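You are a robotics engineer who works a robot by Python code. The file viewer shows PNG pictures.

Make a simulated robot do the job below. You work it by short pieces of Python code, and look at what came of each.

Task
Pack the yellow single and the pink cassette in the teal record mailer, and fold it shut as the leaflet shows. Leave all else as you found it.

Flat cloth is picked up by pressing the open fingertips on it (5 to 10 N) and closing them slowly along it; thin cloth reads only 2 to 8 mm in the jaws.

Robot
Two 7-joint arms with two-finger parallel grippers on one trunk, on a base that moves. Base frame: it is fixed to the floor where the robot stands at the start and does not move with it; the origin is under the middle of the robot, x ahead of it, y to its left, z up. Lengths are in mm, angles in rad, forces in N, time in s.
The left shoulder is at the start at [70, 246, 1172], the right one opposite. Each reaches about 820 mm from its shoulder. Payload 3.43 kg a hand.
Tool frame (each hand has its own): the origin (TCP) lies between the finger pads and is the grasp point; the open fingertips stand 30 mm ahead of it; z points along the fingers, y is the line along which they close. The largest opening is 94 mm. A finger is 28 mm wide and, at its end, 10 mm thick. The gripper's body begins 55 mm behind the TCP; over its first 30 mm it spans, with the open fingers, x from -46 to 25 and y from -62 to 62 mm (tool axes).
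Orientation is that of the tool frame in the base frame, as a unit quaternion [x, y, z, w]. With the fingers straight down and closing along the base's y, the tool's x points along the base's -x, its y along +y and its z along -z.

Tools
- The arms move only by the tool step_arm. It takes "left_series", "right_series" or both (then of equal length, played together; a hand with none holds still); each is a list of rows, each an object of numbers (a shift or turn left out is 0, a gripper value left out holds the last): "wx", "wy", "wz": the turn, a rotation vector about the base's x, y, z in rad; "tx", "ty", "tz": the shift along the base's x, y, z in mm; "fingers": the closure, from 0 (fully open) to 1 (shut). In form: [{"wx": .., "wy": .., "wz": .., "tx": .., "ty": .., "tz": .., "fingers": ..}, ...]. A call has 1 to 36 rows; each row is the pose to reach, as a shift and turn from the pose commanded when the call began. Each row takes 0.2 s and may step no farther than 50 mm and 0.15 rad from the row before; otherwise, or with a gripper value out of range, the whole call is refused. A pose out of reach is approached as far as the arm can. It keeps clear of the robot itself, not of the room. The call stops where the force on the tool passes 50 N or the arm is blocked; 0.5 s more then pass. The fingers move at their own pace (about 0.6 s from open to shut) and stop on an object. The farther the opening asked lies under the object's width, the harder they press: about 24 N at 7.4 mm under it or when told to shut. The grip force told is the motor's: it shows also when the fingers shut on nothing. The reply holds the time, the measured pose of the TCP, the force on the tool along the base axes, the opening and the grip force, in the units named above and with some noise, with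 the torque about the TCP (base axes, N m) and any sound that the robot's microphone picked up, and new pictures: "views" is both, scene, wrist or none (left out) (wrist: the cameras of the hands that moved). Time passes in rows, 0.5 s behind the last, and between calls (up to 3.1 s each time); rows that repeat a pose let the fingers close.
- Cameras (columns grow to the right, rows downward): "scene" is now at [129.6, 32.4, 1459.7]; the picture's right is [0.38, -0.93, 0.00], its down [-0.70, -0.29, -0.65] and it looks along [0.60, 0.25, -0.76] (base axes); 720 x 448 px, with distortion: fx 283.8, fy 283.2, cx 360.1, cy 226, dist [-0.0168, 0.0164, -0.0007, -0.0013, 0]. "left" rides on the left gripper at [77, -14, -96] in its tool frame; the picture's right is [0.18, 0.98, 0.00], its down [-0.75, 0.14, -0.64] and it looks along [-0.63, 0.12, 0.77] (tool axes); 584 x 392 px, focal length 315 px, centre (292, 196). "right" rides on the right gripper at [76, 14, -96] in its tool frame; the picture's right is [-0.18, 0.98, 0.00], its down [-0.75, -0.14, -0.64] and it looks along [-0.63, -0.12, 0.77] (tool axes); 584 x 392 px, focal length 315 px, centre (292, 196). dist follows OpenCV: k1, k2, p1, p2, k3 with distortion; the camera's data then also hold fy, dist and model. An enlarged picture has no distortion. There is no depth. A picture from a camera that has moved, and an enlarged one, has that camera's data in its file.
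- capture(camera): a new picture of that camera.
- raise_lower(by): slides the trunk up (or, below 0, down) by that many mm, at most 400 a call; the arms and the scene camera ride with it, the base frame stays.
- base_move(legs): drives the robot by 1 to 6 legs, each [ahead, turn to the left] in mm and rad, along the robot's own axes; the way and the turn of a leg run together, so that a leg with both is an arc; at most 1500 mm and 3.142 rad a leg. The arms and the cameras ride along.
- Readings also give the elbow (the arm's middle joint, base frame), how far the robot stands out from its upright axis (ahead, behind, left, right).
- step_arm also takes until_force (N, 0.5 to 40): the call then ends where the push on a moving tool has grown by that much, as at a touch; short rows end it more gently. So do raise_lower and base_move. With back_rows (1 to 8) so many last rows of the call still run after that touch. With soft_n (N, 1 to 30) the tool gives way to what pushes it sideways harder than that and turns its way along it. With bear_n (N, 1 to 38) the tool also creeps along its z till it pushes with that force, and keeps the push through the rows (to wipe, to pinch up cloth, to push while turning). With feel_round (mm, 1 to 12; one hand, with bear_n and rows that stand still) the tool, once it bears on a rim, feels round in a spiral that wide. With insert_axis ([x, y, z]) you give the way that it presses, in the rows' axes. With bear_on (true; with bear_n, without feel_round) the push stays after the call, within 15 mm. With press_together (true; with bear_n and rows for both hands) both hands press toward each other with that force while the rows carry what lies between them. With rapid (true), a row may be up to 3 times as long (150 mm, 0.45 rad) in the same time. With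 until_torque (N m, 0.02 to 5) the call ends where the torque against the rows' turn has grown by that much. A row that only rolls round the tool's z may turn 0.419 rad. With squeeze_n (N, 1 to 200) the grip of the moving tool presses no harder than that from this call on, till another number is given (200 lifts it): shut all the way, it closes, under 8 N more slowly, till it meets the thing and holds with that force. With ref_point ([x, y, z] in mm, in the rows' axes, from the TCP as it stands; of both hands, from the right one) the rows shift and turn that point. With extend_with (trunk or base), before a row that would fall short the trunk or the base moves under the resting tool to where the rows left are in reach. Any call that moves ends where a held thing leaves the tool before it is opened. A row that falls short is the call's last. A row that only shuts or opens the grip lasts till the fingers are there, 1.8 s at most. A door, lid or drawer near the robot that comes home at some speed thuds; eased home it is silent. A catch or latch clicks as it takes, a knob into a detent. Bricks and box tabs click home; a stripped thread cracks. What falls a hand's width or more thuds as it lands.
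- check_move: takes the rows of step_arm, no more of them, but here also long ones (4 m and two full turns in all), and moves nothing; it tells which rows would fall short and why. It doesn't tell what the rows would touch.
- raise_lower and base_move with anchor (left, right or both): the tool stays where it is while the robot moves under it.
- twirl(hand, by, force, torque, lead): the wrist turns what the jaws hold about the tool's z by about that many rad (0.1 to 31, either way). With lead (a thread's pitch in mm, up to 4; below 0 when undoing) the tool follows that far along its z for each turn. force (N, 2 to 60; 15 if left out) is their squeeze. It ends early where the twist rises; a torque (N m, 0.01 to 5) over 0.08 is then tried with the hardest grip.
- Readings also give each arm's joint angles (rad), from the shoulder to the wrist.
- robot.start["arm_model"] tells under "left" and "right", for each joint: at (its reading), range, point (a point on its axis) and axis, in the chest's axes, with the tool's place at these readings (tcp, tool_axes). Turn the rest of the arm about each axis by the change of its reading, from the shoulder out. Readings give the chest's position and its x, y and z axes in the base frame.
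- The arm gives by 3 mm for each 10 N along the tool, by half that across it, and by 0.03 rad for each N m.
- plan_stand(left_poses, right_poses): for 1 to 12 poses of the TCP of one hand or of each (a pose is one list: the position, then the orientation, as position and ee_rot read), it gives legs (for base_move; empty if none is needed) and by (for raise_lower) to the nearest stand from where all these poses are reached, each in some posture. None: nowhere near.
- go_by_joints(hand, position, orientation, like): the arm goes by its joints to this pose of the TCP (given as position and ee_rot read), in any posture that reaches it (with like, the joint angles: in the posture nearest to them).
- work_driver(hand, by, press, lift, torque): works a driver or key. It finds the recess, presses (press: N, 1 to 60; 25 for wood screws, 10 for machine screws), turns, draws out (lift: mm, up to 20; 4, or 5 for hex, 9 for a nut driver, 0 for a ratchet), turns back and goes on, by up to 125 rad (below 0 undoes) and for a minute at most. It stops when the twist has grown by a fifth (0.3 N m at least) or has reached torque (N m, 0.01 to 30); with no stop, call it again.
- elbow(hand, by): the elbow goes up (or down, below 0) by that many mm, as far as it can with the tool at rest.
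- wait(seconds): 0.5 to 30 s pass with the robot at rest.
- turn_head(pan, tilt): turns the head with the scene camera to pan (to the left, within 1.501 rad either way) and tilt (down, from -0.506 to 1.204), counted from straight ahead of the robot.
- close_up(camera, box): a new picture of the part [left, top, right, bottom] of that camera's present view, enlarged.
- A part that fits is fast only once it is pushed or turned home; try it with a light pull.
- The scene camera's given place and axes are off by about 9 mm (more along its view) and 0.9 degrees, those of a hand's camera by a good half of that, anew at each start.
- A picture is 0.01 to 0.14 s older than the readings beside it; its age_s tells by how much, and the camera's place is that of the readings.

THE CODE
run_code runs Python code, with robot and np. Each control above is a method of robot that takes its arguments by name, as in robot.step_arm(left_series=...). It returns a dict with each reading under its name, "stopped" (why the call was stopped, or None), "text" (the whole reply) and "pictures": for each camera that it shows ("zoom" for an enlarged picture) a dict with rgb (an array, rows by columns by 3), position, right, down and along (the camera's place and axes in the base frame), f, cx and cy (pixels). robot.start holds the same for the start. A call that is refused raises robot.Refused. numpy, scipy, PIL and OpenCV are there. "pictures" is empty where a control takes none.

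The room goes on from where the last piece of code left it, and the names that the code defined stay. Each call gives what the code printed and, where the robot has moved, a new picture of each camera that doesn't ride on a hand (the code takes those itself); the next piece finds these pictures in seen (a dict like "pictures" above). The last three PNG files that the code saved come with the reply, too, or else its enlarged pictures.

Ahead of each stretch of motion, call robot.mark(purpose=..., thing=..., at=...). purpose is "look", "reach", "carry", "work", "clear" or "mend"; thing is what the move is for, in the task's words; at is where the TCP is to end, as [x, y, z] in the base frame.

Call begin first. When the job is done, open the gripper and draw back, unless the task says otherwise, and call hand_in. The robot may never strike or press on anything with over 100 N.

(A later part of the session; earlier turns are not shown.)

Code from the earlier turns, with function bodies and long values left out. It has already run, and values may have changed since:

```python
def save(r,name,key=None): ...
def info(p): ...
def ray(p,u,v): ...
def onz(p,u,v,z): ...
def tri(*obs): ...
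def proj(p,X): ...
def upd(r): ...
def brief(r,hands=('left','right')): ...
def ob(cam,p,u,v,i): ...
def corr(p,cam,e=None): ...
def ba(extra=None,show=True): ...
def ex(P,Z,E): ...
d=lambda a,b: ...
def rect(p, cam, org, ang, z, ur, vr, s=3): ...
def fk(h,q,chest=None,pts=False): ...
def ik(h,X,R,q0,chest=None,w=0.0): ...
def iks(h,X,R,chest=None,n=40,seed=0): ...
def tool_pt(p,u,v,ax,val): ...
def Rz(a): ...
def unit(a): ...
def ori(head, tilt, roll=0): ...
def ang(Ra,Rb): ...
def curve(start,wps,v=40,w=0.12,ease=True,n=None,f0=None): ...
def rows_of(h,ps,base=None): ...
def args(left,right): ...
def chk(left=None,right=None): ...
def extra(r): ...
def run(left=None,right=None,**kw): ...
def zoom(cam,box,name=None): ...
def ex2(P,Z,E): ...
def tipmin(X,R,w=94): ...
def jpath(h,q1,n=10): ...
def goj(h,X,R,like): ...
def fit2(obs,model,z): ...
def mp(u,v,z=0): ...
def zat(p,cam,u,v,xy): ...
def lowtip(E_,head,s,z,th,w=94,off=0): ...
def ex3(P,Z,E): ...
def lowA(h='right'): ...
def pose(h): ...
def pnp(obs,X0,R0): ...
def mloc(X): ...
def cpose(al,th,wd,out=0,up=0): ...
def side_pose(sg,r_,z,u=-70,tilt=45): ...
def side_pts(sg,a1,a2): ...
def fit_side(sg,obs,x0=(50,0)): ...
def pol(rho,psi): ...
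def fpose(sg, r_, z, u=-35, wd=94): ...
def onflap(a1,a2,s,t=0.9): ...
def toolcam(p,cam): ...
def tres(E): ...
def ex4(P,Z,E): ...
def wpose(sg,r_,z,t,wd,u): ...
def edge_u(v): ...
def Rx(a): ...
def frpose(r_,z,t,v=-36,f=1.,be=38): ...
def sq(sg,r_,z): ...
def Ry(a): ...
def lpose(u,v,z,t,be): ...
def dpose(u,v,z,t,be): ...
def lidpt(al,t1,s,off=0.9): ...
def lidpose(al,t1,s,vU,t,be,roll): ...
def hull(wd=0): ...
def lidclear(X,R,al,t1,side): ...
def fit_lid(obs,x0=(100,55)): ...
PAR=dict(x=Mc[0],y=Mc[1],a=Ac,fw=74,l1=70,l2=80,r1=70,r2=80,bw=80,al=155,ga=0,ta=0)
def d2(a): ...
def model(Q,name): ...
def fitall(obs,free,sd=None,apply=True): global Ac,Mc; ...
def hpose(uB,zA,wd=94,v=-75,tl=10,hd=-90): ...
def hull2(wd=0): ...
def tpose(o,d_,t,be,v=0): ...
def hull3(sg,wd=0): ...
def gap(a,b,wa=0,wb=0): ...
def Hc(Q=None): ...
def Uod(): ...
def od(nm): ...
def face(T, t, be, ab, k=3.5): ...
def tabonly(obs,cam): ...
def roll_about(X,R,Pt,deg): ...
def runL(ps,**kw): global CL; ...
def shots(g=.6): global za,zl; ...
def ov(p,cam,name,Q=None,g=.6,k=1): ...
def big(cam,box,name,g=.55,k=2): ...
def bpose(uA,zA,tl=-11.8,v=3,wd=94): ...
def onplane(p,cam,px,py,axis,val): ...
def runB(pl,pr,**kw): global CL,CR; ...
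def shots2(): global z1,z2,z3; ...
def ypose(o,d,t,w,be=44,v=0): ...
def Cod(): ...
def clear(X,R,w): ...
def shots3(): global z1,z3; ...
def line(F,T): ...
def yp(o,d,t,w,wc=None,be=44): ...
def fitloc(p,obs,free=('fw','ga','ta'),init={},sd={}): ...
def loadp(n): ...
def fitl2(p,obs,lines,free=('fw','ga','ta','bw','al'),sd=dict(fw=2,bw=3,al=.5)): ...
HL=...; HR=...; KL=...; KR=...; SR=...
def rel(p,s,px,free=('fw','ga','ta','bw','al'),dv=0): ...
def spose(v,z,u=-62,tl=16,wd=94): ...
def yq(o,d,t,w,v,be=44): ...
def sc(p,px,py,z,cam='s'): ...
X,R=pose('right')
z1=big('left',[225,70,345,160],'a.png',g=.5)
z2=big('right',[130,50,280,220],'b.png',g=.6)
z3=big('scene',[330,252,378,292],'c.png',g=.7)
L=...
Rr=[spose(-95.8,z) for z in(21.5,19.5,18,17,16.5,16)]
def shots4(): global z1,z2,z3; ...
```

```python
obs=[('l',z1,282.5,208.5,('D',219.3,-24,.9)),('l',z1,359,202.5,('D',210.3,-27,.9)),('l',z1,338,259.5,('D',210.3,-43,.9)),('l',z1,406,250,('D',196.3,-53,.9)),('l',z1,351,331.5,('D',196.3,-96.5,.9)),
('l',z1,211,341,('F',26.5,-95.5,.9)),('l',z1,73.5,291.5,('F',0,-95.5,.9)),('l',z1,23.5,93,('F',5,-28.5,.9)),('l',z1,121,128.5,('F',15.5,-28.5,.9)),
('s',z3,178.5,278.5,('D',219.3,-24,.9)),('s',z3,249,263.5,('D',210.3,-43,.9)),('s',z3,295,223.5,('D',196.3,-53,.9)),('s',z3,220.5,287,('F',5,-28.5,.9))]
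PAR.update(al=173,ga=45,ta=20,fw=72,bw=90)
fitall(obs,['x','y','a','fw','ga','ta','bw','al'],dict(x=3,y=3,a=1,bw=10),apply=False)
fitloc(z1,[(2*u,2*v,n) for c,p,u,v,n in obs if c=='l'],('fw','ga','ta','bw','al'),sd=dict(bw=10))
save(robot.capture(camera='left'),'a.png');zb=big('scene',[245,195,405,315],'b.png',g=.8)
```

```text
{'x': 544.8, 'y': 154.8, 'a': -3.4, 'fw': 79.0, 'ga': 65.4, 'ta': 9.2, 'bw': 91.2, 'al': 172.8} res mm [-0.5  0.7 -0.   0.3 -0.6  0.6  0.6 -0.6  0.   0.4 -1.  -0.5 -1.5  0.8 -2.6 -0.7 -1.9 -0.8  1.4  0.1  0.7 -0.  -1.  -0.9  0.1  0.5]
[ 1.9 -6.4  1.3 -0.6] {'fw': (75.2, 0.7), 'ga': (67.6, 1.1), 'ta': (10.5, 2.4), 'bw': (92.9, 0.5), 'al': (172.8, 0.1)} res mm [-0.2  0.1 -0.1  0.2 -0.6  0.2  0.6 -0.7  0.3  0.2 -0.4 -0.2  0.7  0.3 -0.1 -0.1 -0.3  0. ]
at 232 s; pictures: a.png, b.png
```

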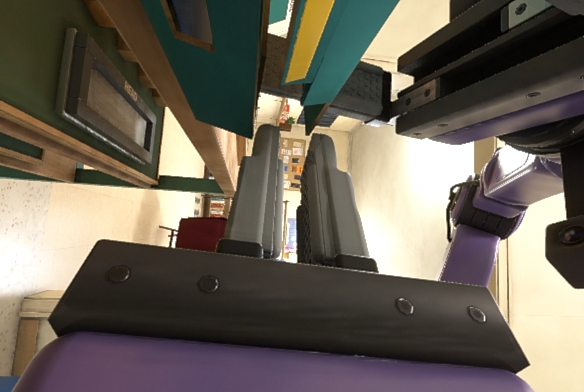

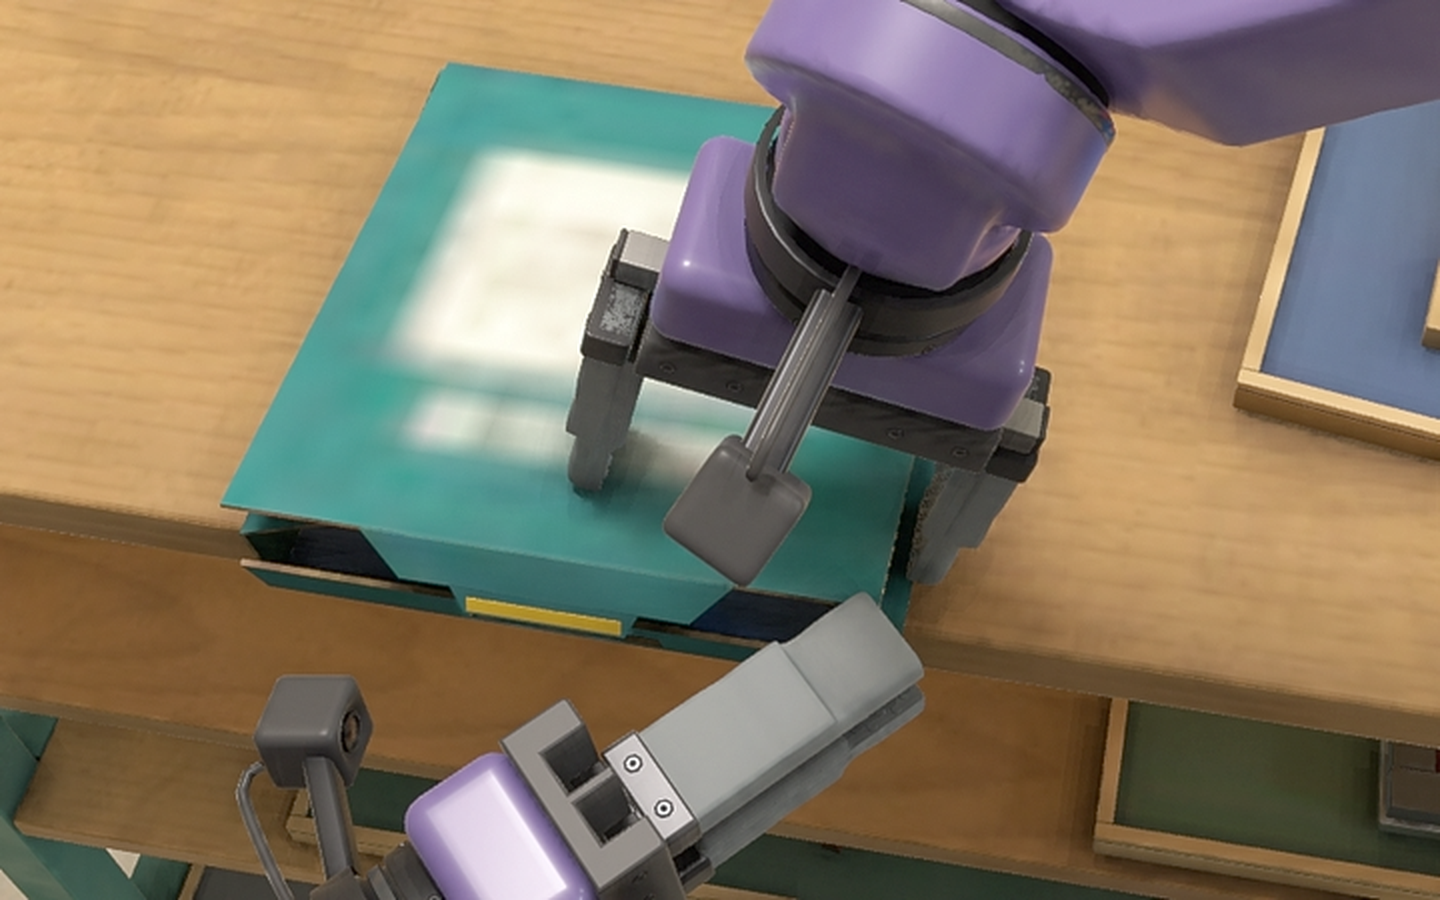

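```python
fitall(obs,['x','y','a','fw','ga','ta','bw','al'],dict(x=3,y=3,a=1,bw=10));UC=-98.
for nm in [('D',196.3,0,0),('D',210.3,0,0),('D',219.3,0,0),('F',26.5,0,.9)]: print(nm,od(nm))
CL=pose('left')
L=curve(CL,[yq(16,-10.5,92,16,-90),yq(32,-8,82,26,-55),yq(28,-6,72,34,-8),yq(19,-4.6,70,34,0)],v=12,w=.06,f0=1-14/94)
def pts(X,R,w): return np.array([mloc(X+R@[x,y,z]) for x in(-14,0,14) for y in(-w/2-10,-w/2,w/2,w/2+10) for z in(30,20,10,0)])
tab=np.array([mloc(model(PAR,('D',s,v,0))) for s in(180,190,196,203,210) for v in np.arange(-96,97,4) if s<197 or abs(v)<50]+[mloc(model(PAR,('D',219,v,0))) for v in range(-24,25,4)]+[mloc(model(PAR,('F',26,v,0))) for v in range(-96,97,4)])
print(len(L),[np.linalg.norm(pts(X,R,94*(1-f))[:,None]-tab[None],axis=2).min().round(1) for X,R,f in L])
if chk(left=L):
    robot.mark(purpose='reach',thing="mailer's tongue",at=L[-1][0].round().tolist())
    r=runL(L);print(Cod())
    z1=big('left',[215,20,395,180],'a.png',g=.6);z3=big('scene',[274,258,354,306],'c.png',g=.7)
```

```text
{'x': 544.8, 'y': 154.8, 'a': -3.4, 'fw': 79.0, 'ga': 65.4, 'ta': 9.2, 'bw': 91.2, 'al': 172.8} res mm [-0.5  0.7 -0.   0.3 -0.6  0.6  0.6 -0.6  0.   0.4 -1.  -0.5 -1.5  0.8 -2.6 -0.7 -1.9 -0.8  1.4  0.1  0.7 -0.  -1.  -0.9  0.1  0.5]
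('D', 196.3, 0, 0) [  0.85 -24.56]
('D', 210.3, 0, 0) [  8.21 -12.65]
('D', 219.3, 0, 0) [11.67 -4.34]
('F', 26.5, 0, 0.9) [4.45 2.46]
12 [np.float64(3.4), np.float64(10.0), np.float64(16.7), np.float64(22.7), np.float64(27.4), np.float64(25.1), np.float64(25.3), np.float64(21.3), np.float64(19.1), np.float64(16.4), np.float64(11.0), np.float64(7.4)]
CHECK: every row is in reach
t 234.9 stopped None
left [405.5, 173.5, 939.7] [0.701, 0.365, 0.14, 0.596] F [-0.1, 0.7, -0.2] T [0.0, 0.0, -0.02] w 34.1 g 0.1 
   q [1.847, 1.133, 0.569, 2.351, -1.574, 0.473, -1.955] elb [140.3, 538.8, 1186.7]
  >> left joints allow a turn about the tool's z of: [1.047, -4.887]
U [ 27.6 -36.  -20.5] right F [-0.1, -3.1, 16.8]
[array([18.7, -4. , -0.3]), array([  6.9, -36. ,  -0.4])]
at 235 s; pictures: scene, a.png, c.png
```

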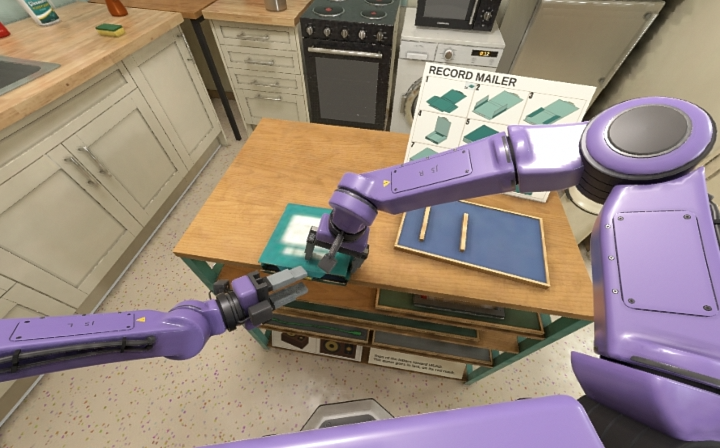

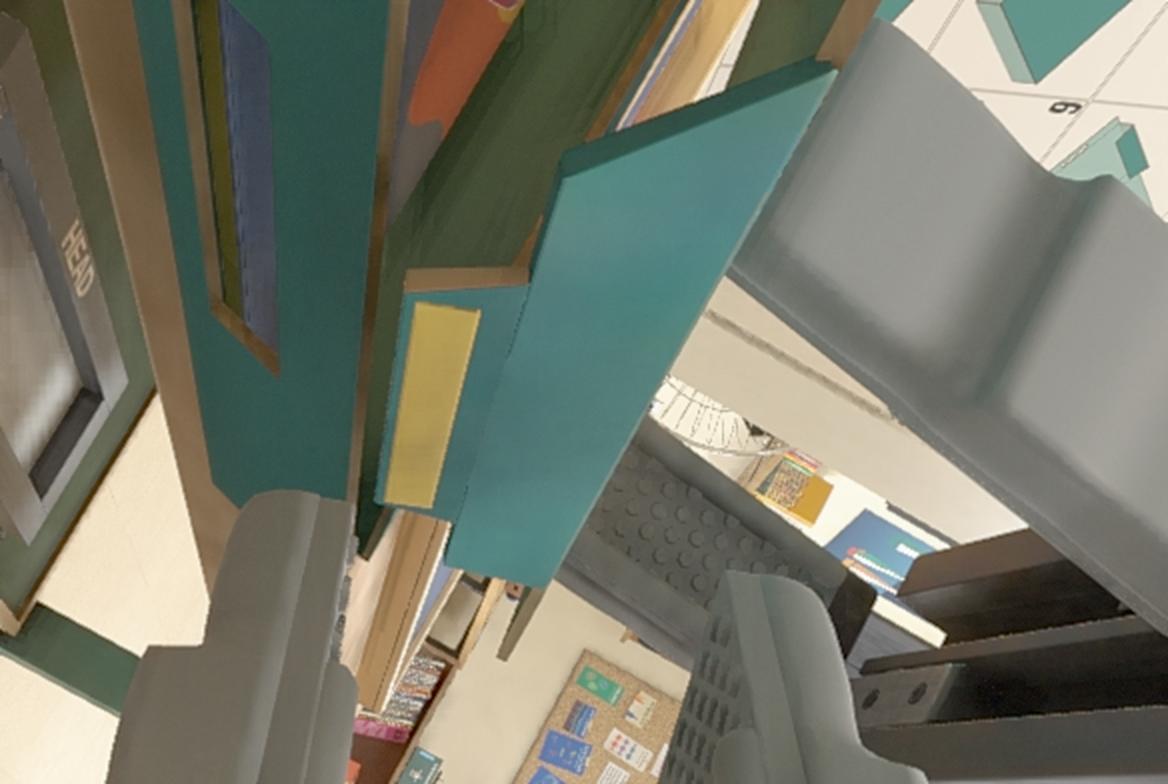

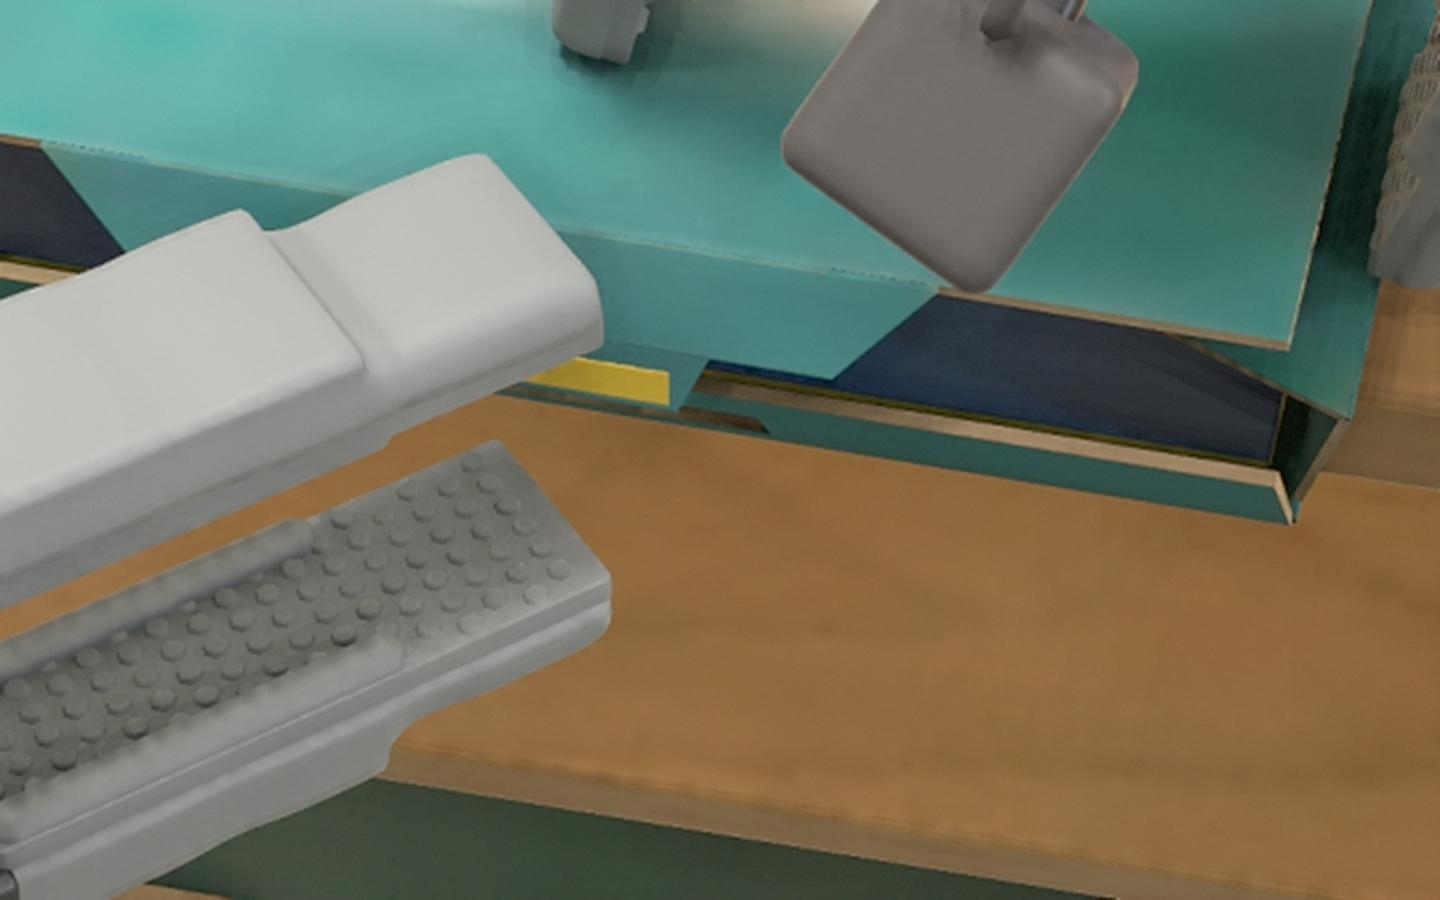

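```python
def bp(p,px,py,v): return onplane(p,'l',px/2,py/2,1,v)[:2]
for nm,a in dict(tipL=(404,292,24),tipR=(374,502,-24),kneeL=(562,178,43),kneeR=(446,566,-43),hingeL=(836,70,53),hingeR=(548,588,-53),lowpad=(354,502,0),uppad=(724,573,0),walltopR=(357,553,-95.5),slotR=(279,374,-28.5)).items(): print(nm,bp(z1,*a))
s=fitloc(z1,[(404,292,('D',219.3,24,.9)),(374,502,('D',219.3,-24,.9)),(562,178,KL),(446,566,KR),(836,70,HL),(548,588,HR),(527,285,('D',210.3,27,.9)),(279,374,('F',15.5,-28.5,.9)),(212,311,SR),(357,553,('F',26.5,-95.5,.9))],('fw','ga','ta','bw','al'),sd=dict(bw=3))
```

```text
tipL [11.2 -4.1]
tipR [11.7 -4. ]
kneeL [  7.7 -12.5]
kneeR [  8.3 -12.8]
hingeL [ -1.2 -24.6]
hingeR [  1.4 -24.7]
lowpad [20.2 -5.4]
uppad [  8.8 -38.2]
walltopR [-2.4  3.3]
slotR [ 2.9 12.4]
[-3.7  2.   0.6 -0.2] {'fw': (98.9, 1.0), 'ga': (64.6, 0.9), 'ta': (9.5, 2.0), 'bw': (82.4, 0.7), 'al': (173.1, 0.1)} res mm [-0.1 -0.   0.1  0.   0.2 -0.3 -0.1 -0.2 -0.4  0.7  0.2 -0.6  0.1  0.4  1.1 -2.5 -1.9  0.6  1.   1.9]
at 235 s; pictures: none, as the robot has not moved
```

```python
def byU(U,t,w,wc=None): return yp(U[0]+w*np.cos(np.radians(t)),U[1]+w*np.sin(np.radians(t)),t,w,wc)
U0=(-5.7,-22.9)
L=[yp(16,-2.4,68,34),yp(12.5,-1.2,66,33),yp(9,.2,64,32),yp(6.3,1.2,64,31),yp(5.2,1.4,64,28),byU(U0,64,25,24.5),byU(U0,66,24,20.5),byU(U0,69,23,17),byU(U0,72,19,13),byU(U0,74,16.5,13),byU(U0,74,16.5,13),byU(U0,74,16.5,13)]
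robot.mark(purpose='work',thing="mailer's tongue",at=L[-1][0].round().tolist())
r=runL(L);print(Cod())
z1=big('left',[225,20,385,170],'a.png',g=.6);z3=big('scene',[274,258,354,306],'c.png',g=.7)
```

```text
t 237.7 stopped None
left [420.4, 172.8, 931.2] [0.695, 0.343, 0.167, 0.61] F [-1.2, 1.5, 0.1] T [-0.02, -0.07, 0.03] w 14.2 g 3.5 
   q [1.773, 1.066, 0.611, 2.276, -1.653, 0.579, -1.972] elb [163.0, 531.4, 1179.5]
  >> left joints allow a turn about the tool's z of: [1.047, -4.887]
U [ 13.1 -28.5 -20.3] right F [0.6, -3.0, 16.6]
[array([-0.9, -6.8, -0. ]), array([ -4.8, -20.5,  -0.1])]
at 238 s; pictures: scene, a.png, c.png
```

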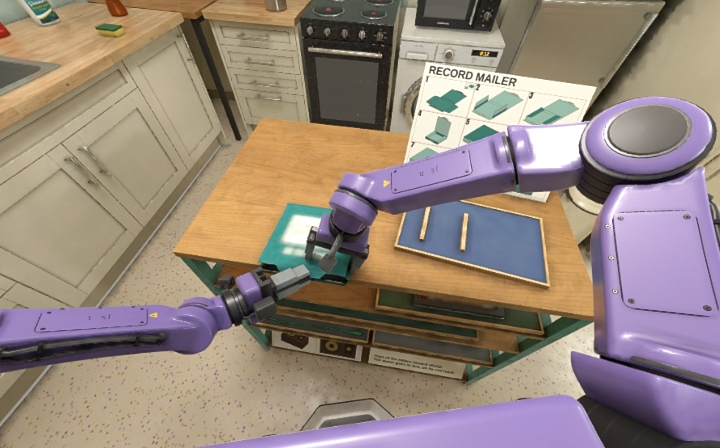

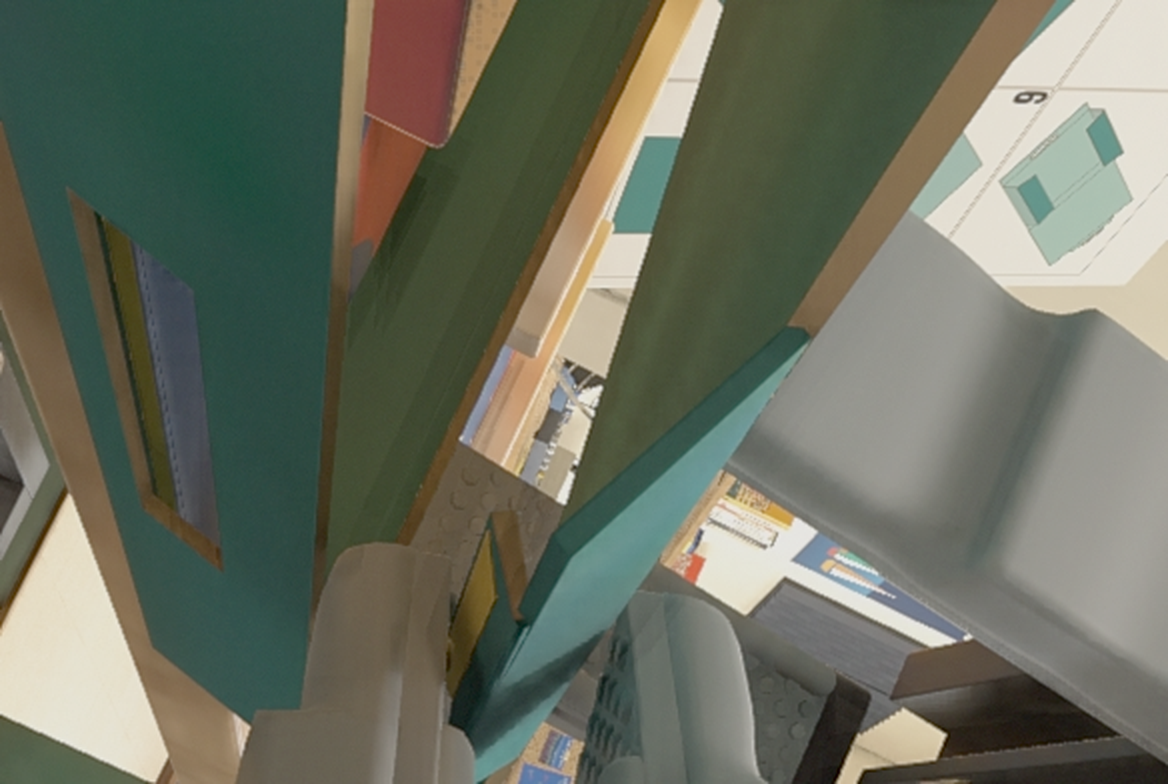

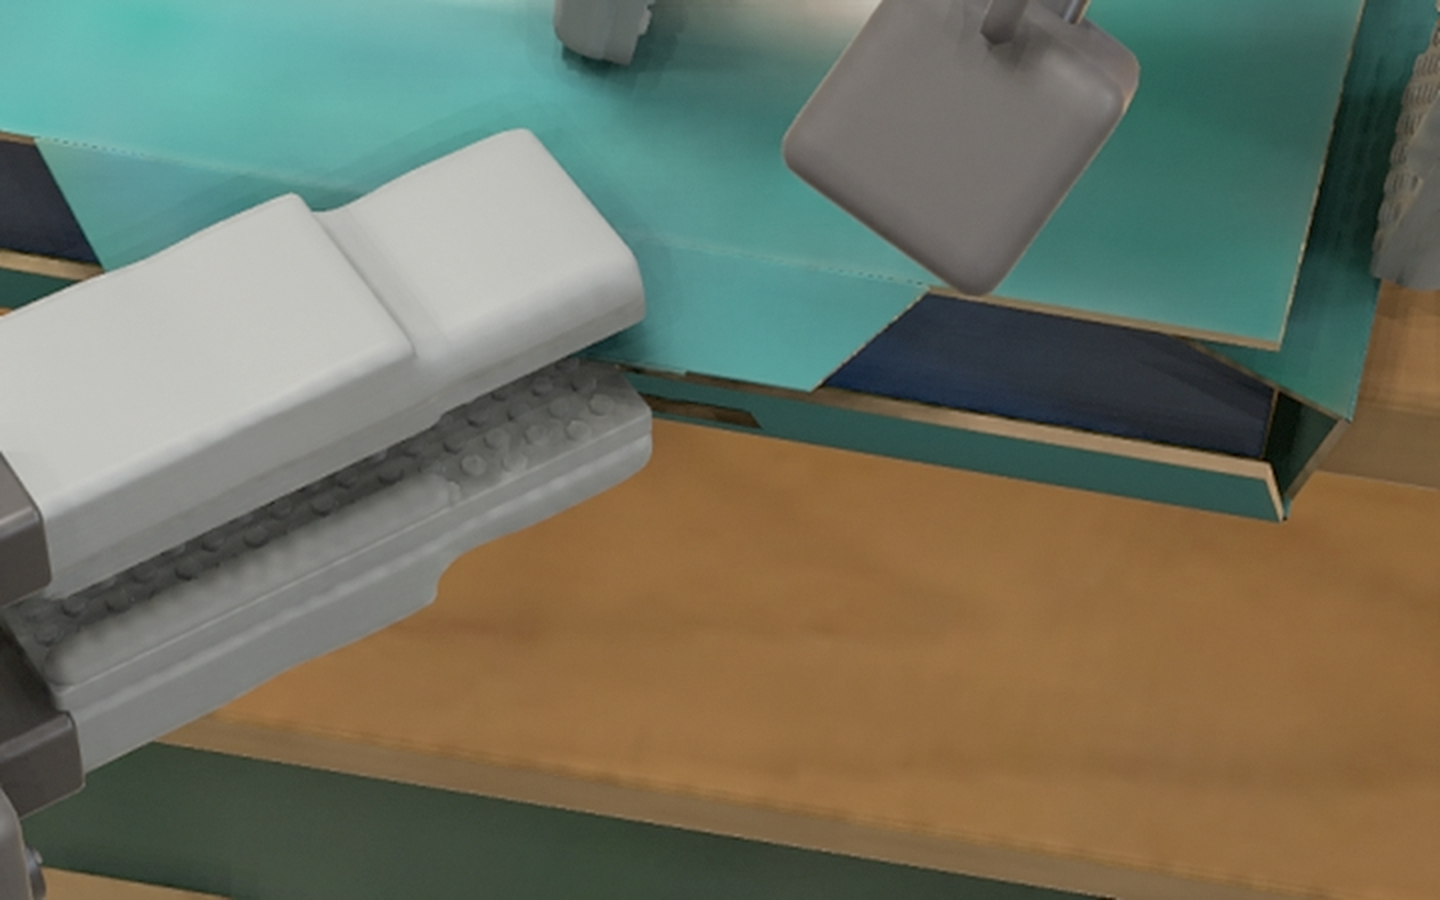

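```python
def tabang(p,H,K,T):
    h,k,t=bp(p,*H,53),bp(p,*K,43),bp(p,*T,24);a=np.degrees(np.arctan2(*(k-h)[::-1]));b=np.degrees(np.arctan2(*(t-k)[::-1]))%360
    print('H',h,'K',k,'T',t,'flap',a.round(),np.linalg.norm(k-h).round(1),'tongue',b.round(),np.linalg.norm(t-k).round(1),'tau',(b-a).round())
tabang(z1,(808,338),(574,549),(492,513))
print(bp(z1,523,621,27),bp(z1,492,513,24),bp(z1,514,512,24),bp(z1,553,535,43))
z2=big('left',[260,100,340,170],'b.png',g=.5)
```

```text
H [ -1.5 -24.1] K [ 11.5 -17.3] T [  4.7 -11.4] flap 28.0 14.7 tongue 139.0 9.0 tau 111.0
[ 11.9 -16.5] [  4.7 -11.4] [  3.9 -12.8] [ 11.3 -15.8]
at 238 s; pictures: b.png
```

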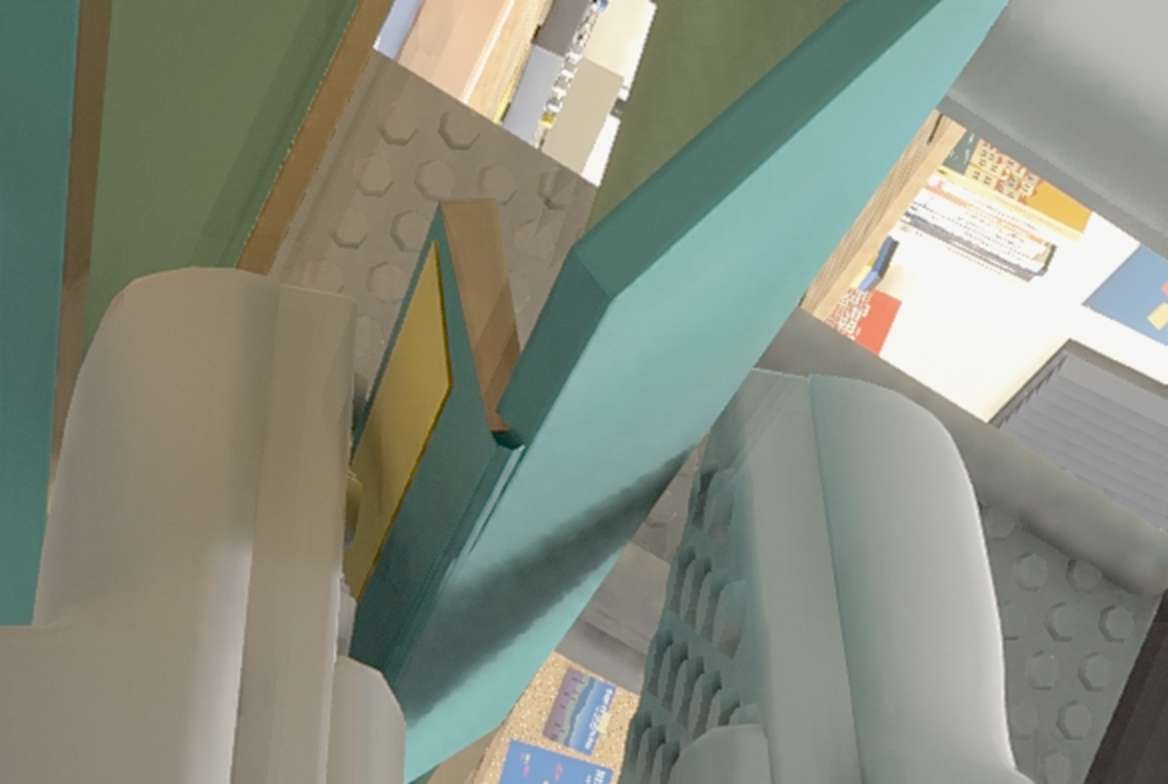

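```python
U0=(-5.2,-21.8)
L=[byU(U0,76,13.5,9.2),byU(U0,78,11,9.2),byU(U0,78,10.6,9.2),byU(U0,78,10.6,9.2)]
robot.mark(purpose='work',thing="mailer's tongue",at=L[-1][0].round().tolist())
r=runL(L);print(Cod())
z1=big('left',[225,20,385,170],'a.png',g=.6);z2=big('left',[260,100,340,170],'b.png',g=.5)
```

```text
t 238.6 stopped None
left [420.8, 173.0, 930.7] [0.687, 0.324, 0.187, 0.623] F [-0.1, 1.9, 1.2] T [-0.03, -0.08, 0.04] w 10.8 g 5.0 
   q [1.733, 1.061, 0.623, 2.26, -1.707, 0.644, -2.023] elb [160.5, 530.2, 1178.7]
  >> left joints allow a turn about the tool's z of: [1.047, -5.061]
U [ 13.1 -29.  -20.1] right F [-0.5, -3.6, 15.4]
[array([-2.6, -9.9,  0.1]), array([ -4.9, -20.4,   0.1])]
at 239 s; pictures: scene, a.png, b.png
```

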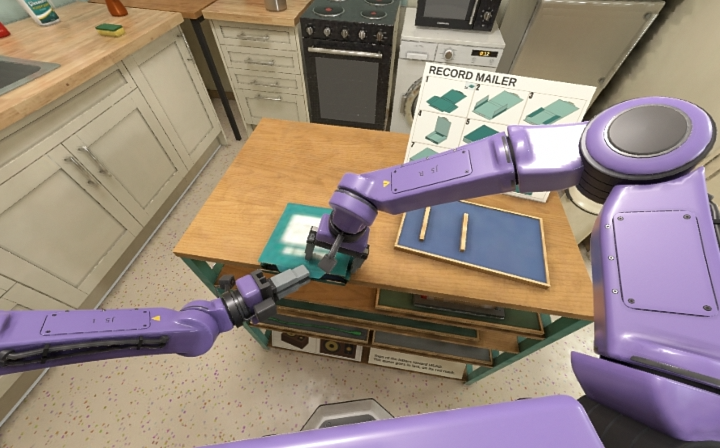

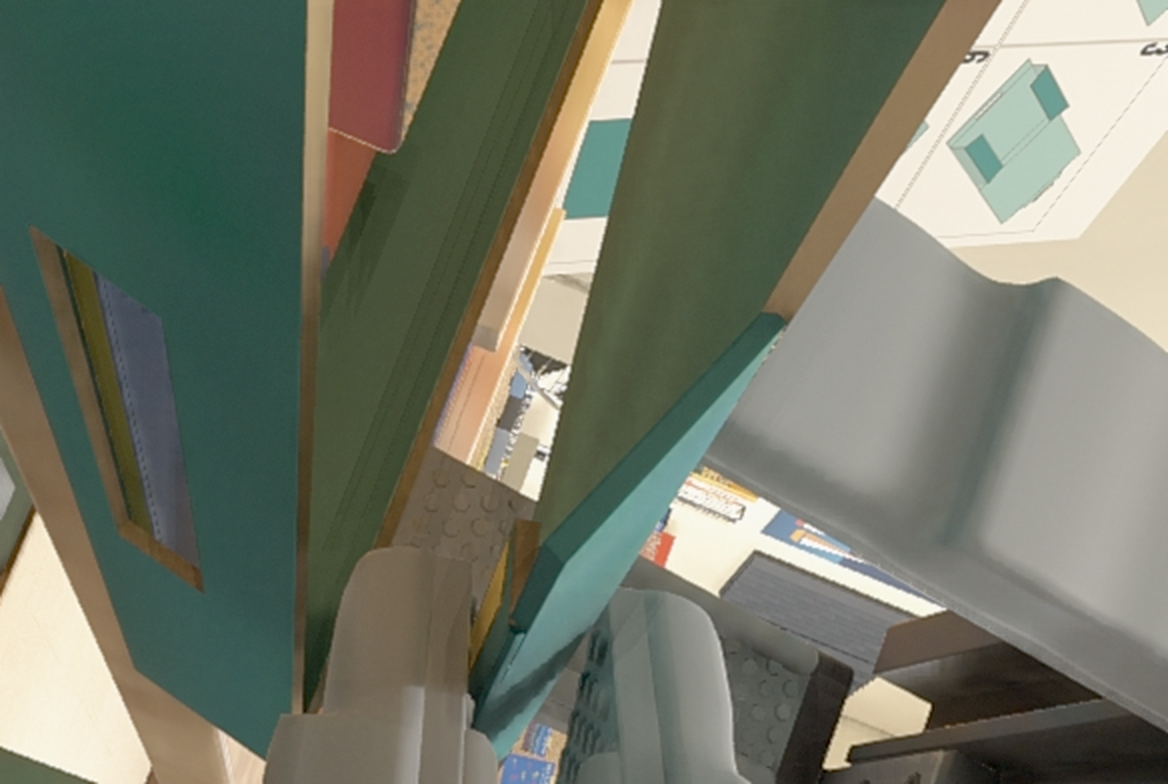

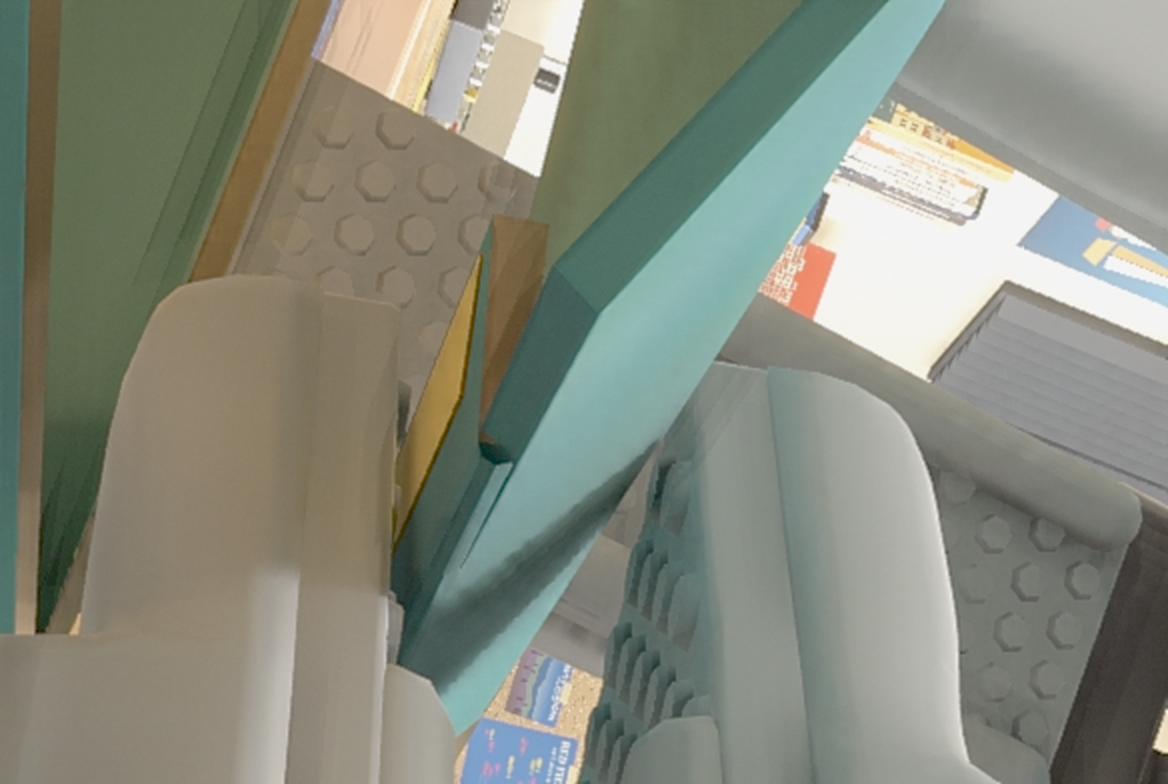

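```python
tabang(z1,(783,324),(564,566),(516,520));print(bp(z1,509,627,27))
L=[byU((-5.2,-22.5),78,14),byU((-5.2,-23.5),78,18.5),byU((-5.2,-24.5),78,23),byU((-4.5,-25),78,26),byU((-4.5,-25),78,26),byU((-4.5,-25),78,26)]
robot.mark(purpose='clear',thing="mailer's tongue",at=L[-1][0].round().tolist())
r=runL(L);print(Cod())
z1=big('left',[225,20,385,170],'a.png',g=.6);z3=big('scene',[274,258,354,306],'c.png',g=.7)
```

```text
H [ -4.3 -23.7] K [  9.9 -17.3] T [  1.2 -13.8] flap 24.0 15.6 tongue 158.0 9.4 tau 134.0
[  9.7 -15.9]
t 240.0 stopped None
left [417.0, 171.8, 930.1] [0.686, 0.321, 0.19, 0.624] F [-4.2, 2.6, 10.0] T [-0.04, -0.09, 0.05] w 24.7 g 0.0 
   q [1.723, 1.066, 0.618, 2.262, -1.724, 0.66, -2.032] elb [159.2, 533.4, 1173.8]
  >> left joints allow a turn about the tool's z of: [1.047, -5.061]
U [ 17.4 -29.  -21.6] right F [2.3, -3.0, 14.7]
[array([ 2.9, -3.2, -1.4]), array([ -2.1, -27.4,  -1.4])]
at 240 s; pictures: scene, a.png, c.png
```

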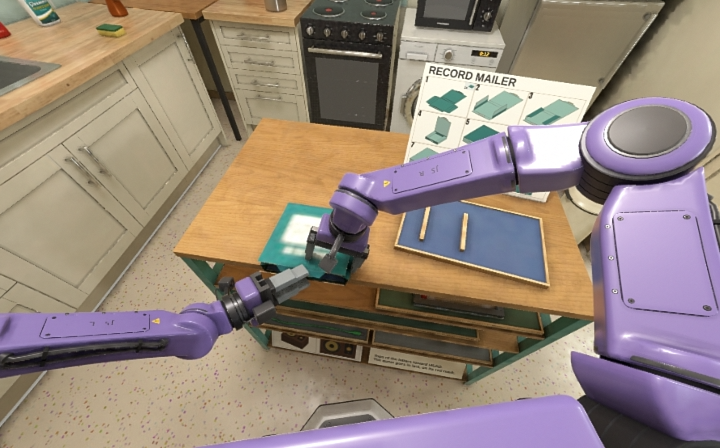

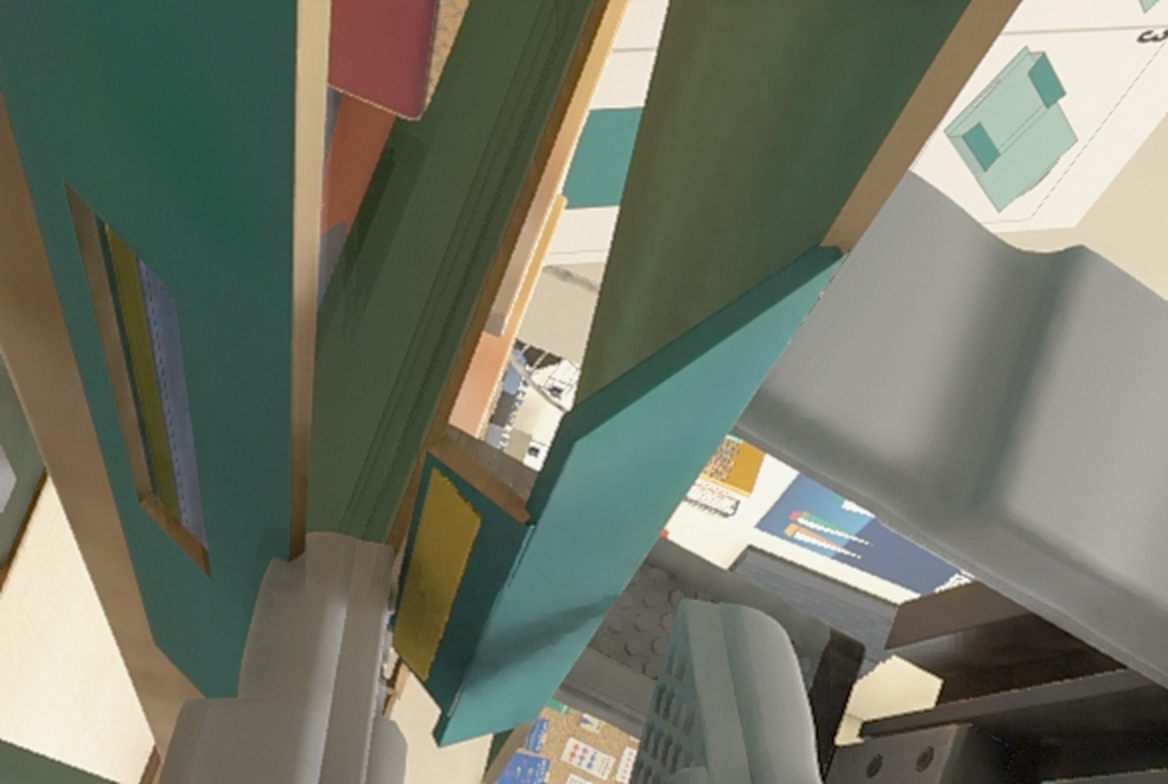

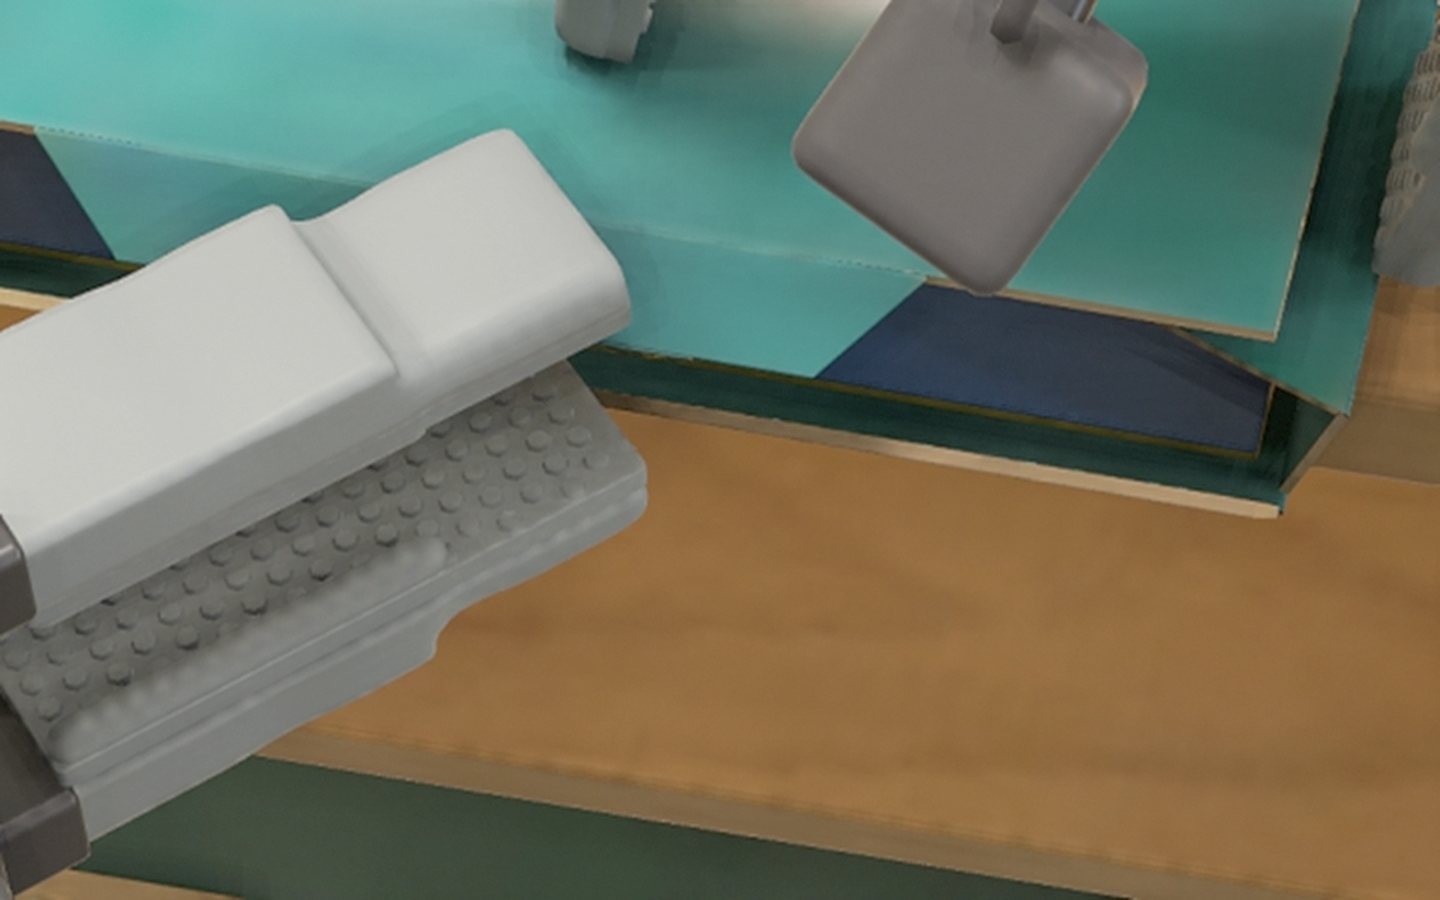

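```python
tabang(z1,(846,255),(578,442),(430,452));print(bp(z1,528,524,27),bp(z1,393,648,-24),bp(z1,436,745,-43))
s=fitloc(z1,[(430,452,('D',219.3,24,.9)),(393,648,('D',219.3,-24,.9)),(578,442,KL),(443,745,KR),(846,255,HL),(528,524,('D',210.3,27,.9))],('ga','ta','al'),sd=dict(al=.3))
```

```text
H [ -3.5 -24.7] K [  8.2 -14.4] T [ 4.8 -5.2] flap 41.0 15.6 tongue 110.0 9.8 tau 69.0
[  8.2 -13.6] [ 6.5 -5.9] [ 10.  -13.5]
[ 1.6  2.7 -1.2 -0.8] {'ga': (49.7, 1.2), 'ta': (72.1, 2.0), 'al': (172.9, 0.3)} res mm [-0.3 -0.1 -0.7 -0.7  0.2 -0.3  0.1  0.3 -0.2  0.2  0.9  0.5]
at 240 s; pictures: none, as the robot has not moved
```

```python
U0=(-5.6,-22.2)
L=[byU((-5.2,-24),78,22),byU((-5.6,-23),78,18),byU(U0,79,14,13),byU(U0,81,11,9),byU(U0,83,8.5,6),byU(U0,84,6.5,2.8),byU(U0,84,6.3,2.8),byU(U0,84,6.3,2.8)]
robot.mark(purpose='work',thing="mailer's tongue",at=L[-1][0].round().tolist())
r=runL(L);print(Cod())
z1=big('left',[225,20,385,170],'a.png',g=.6);z2=big('left',[260,100,340,170],'b.png',g=.5)
```

```text
t 242.0 stopped stopped in row 7 (left hand): the held thing left the tool; the commanded pose is now the measured one
left [422.2, 173.7, 930.2] [0.677, 0.295, 0.217, 0.639] F [-0.6, 0.6, -0.1] T [0.0, -0.05, 0.04] w 4.3 g 2.7 
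   q [1.676, 1.051, 0.641, 2.231, -1.796, 0.745, -2.086] elb [166.6, 531.0, 1166.1]
  >> left joints allow a turn about the tool's z of: [0.873, -5.061]
  >> stopped in row 7 (left hand): the held thing left the tool; the commanded pose is now the measured one
U [ 12.3 -30.2 -19.5] right F [-1.2, -0.9, 2.6]
[array([ -5.6, -15.8,   0.6]), array([ -6.1, -20. ,   0.6])]
at 242 s; pictures: scene, a.png, b.png
```

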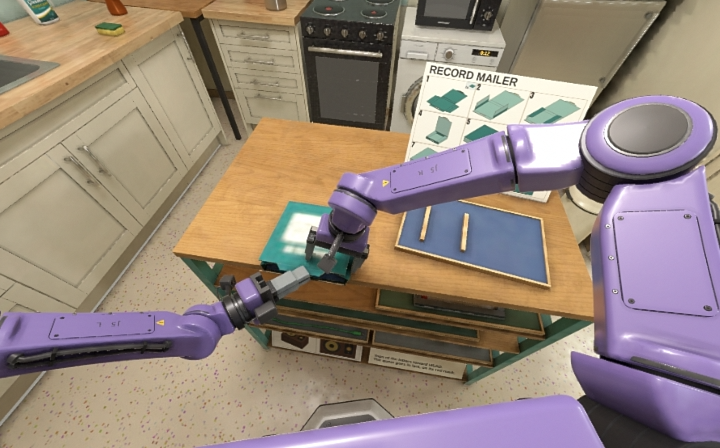

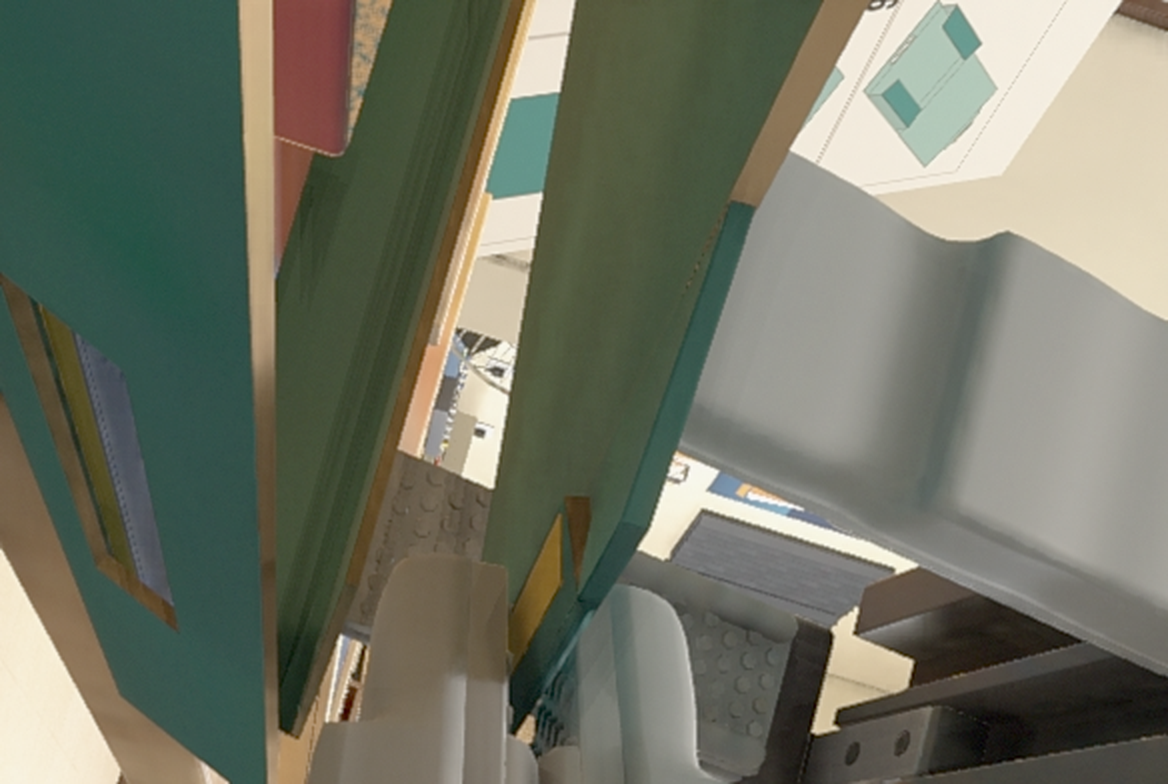

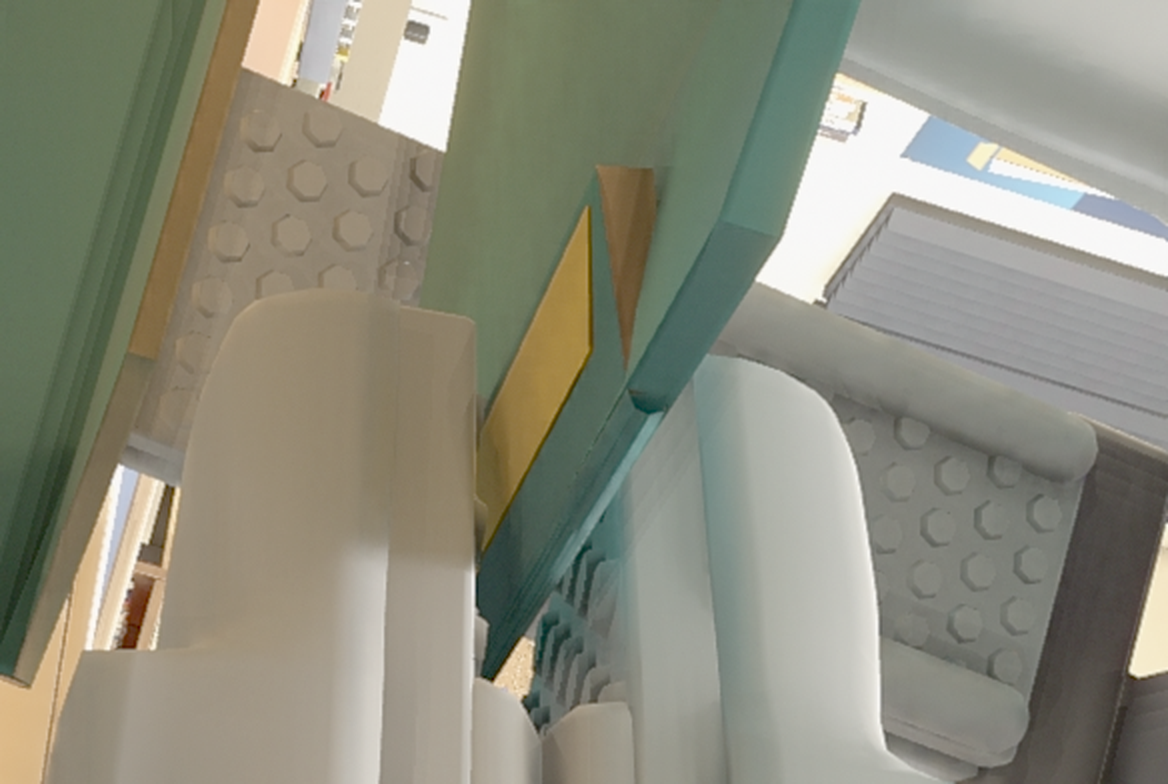

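```python
tabang(z1,(755,205),(648,528),(567,498));print(bp(z1,581,598,27),bp(z1,624,523,43),bp(z1,728,203,53))
X,R=pose('right');print([mloc(X+R@[0,y,30]).round(1) for y in(-47,47)],r['right_torque'])
z2=big('right',[130,50,280,220],'b.png',g=.6);z3=big('scene',[290,245,380,302],'c.png',g=.7);zb=big('scene',[245,195,405,315],'a.png',g=.8)
```

```text
H [-12.3 -21.9] K [  4.1 -21.9] T [ -3.7 -17.9] flap 0.0 16.4 tongue 153.0 8.8 tau 153.0
[  4.3 -20.5] [  4.2 -20.4] [-11.9 -20.4]
[array([-59.9, -98.5,  23.8]), array([-60. ,  -7.6,  47.5])] [-0.11, 0.09, -0.02]
at 242 s; pictures: b.png, c.png, a.png
```

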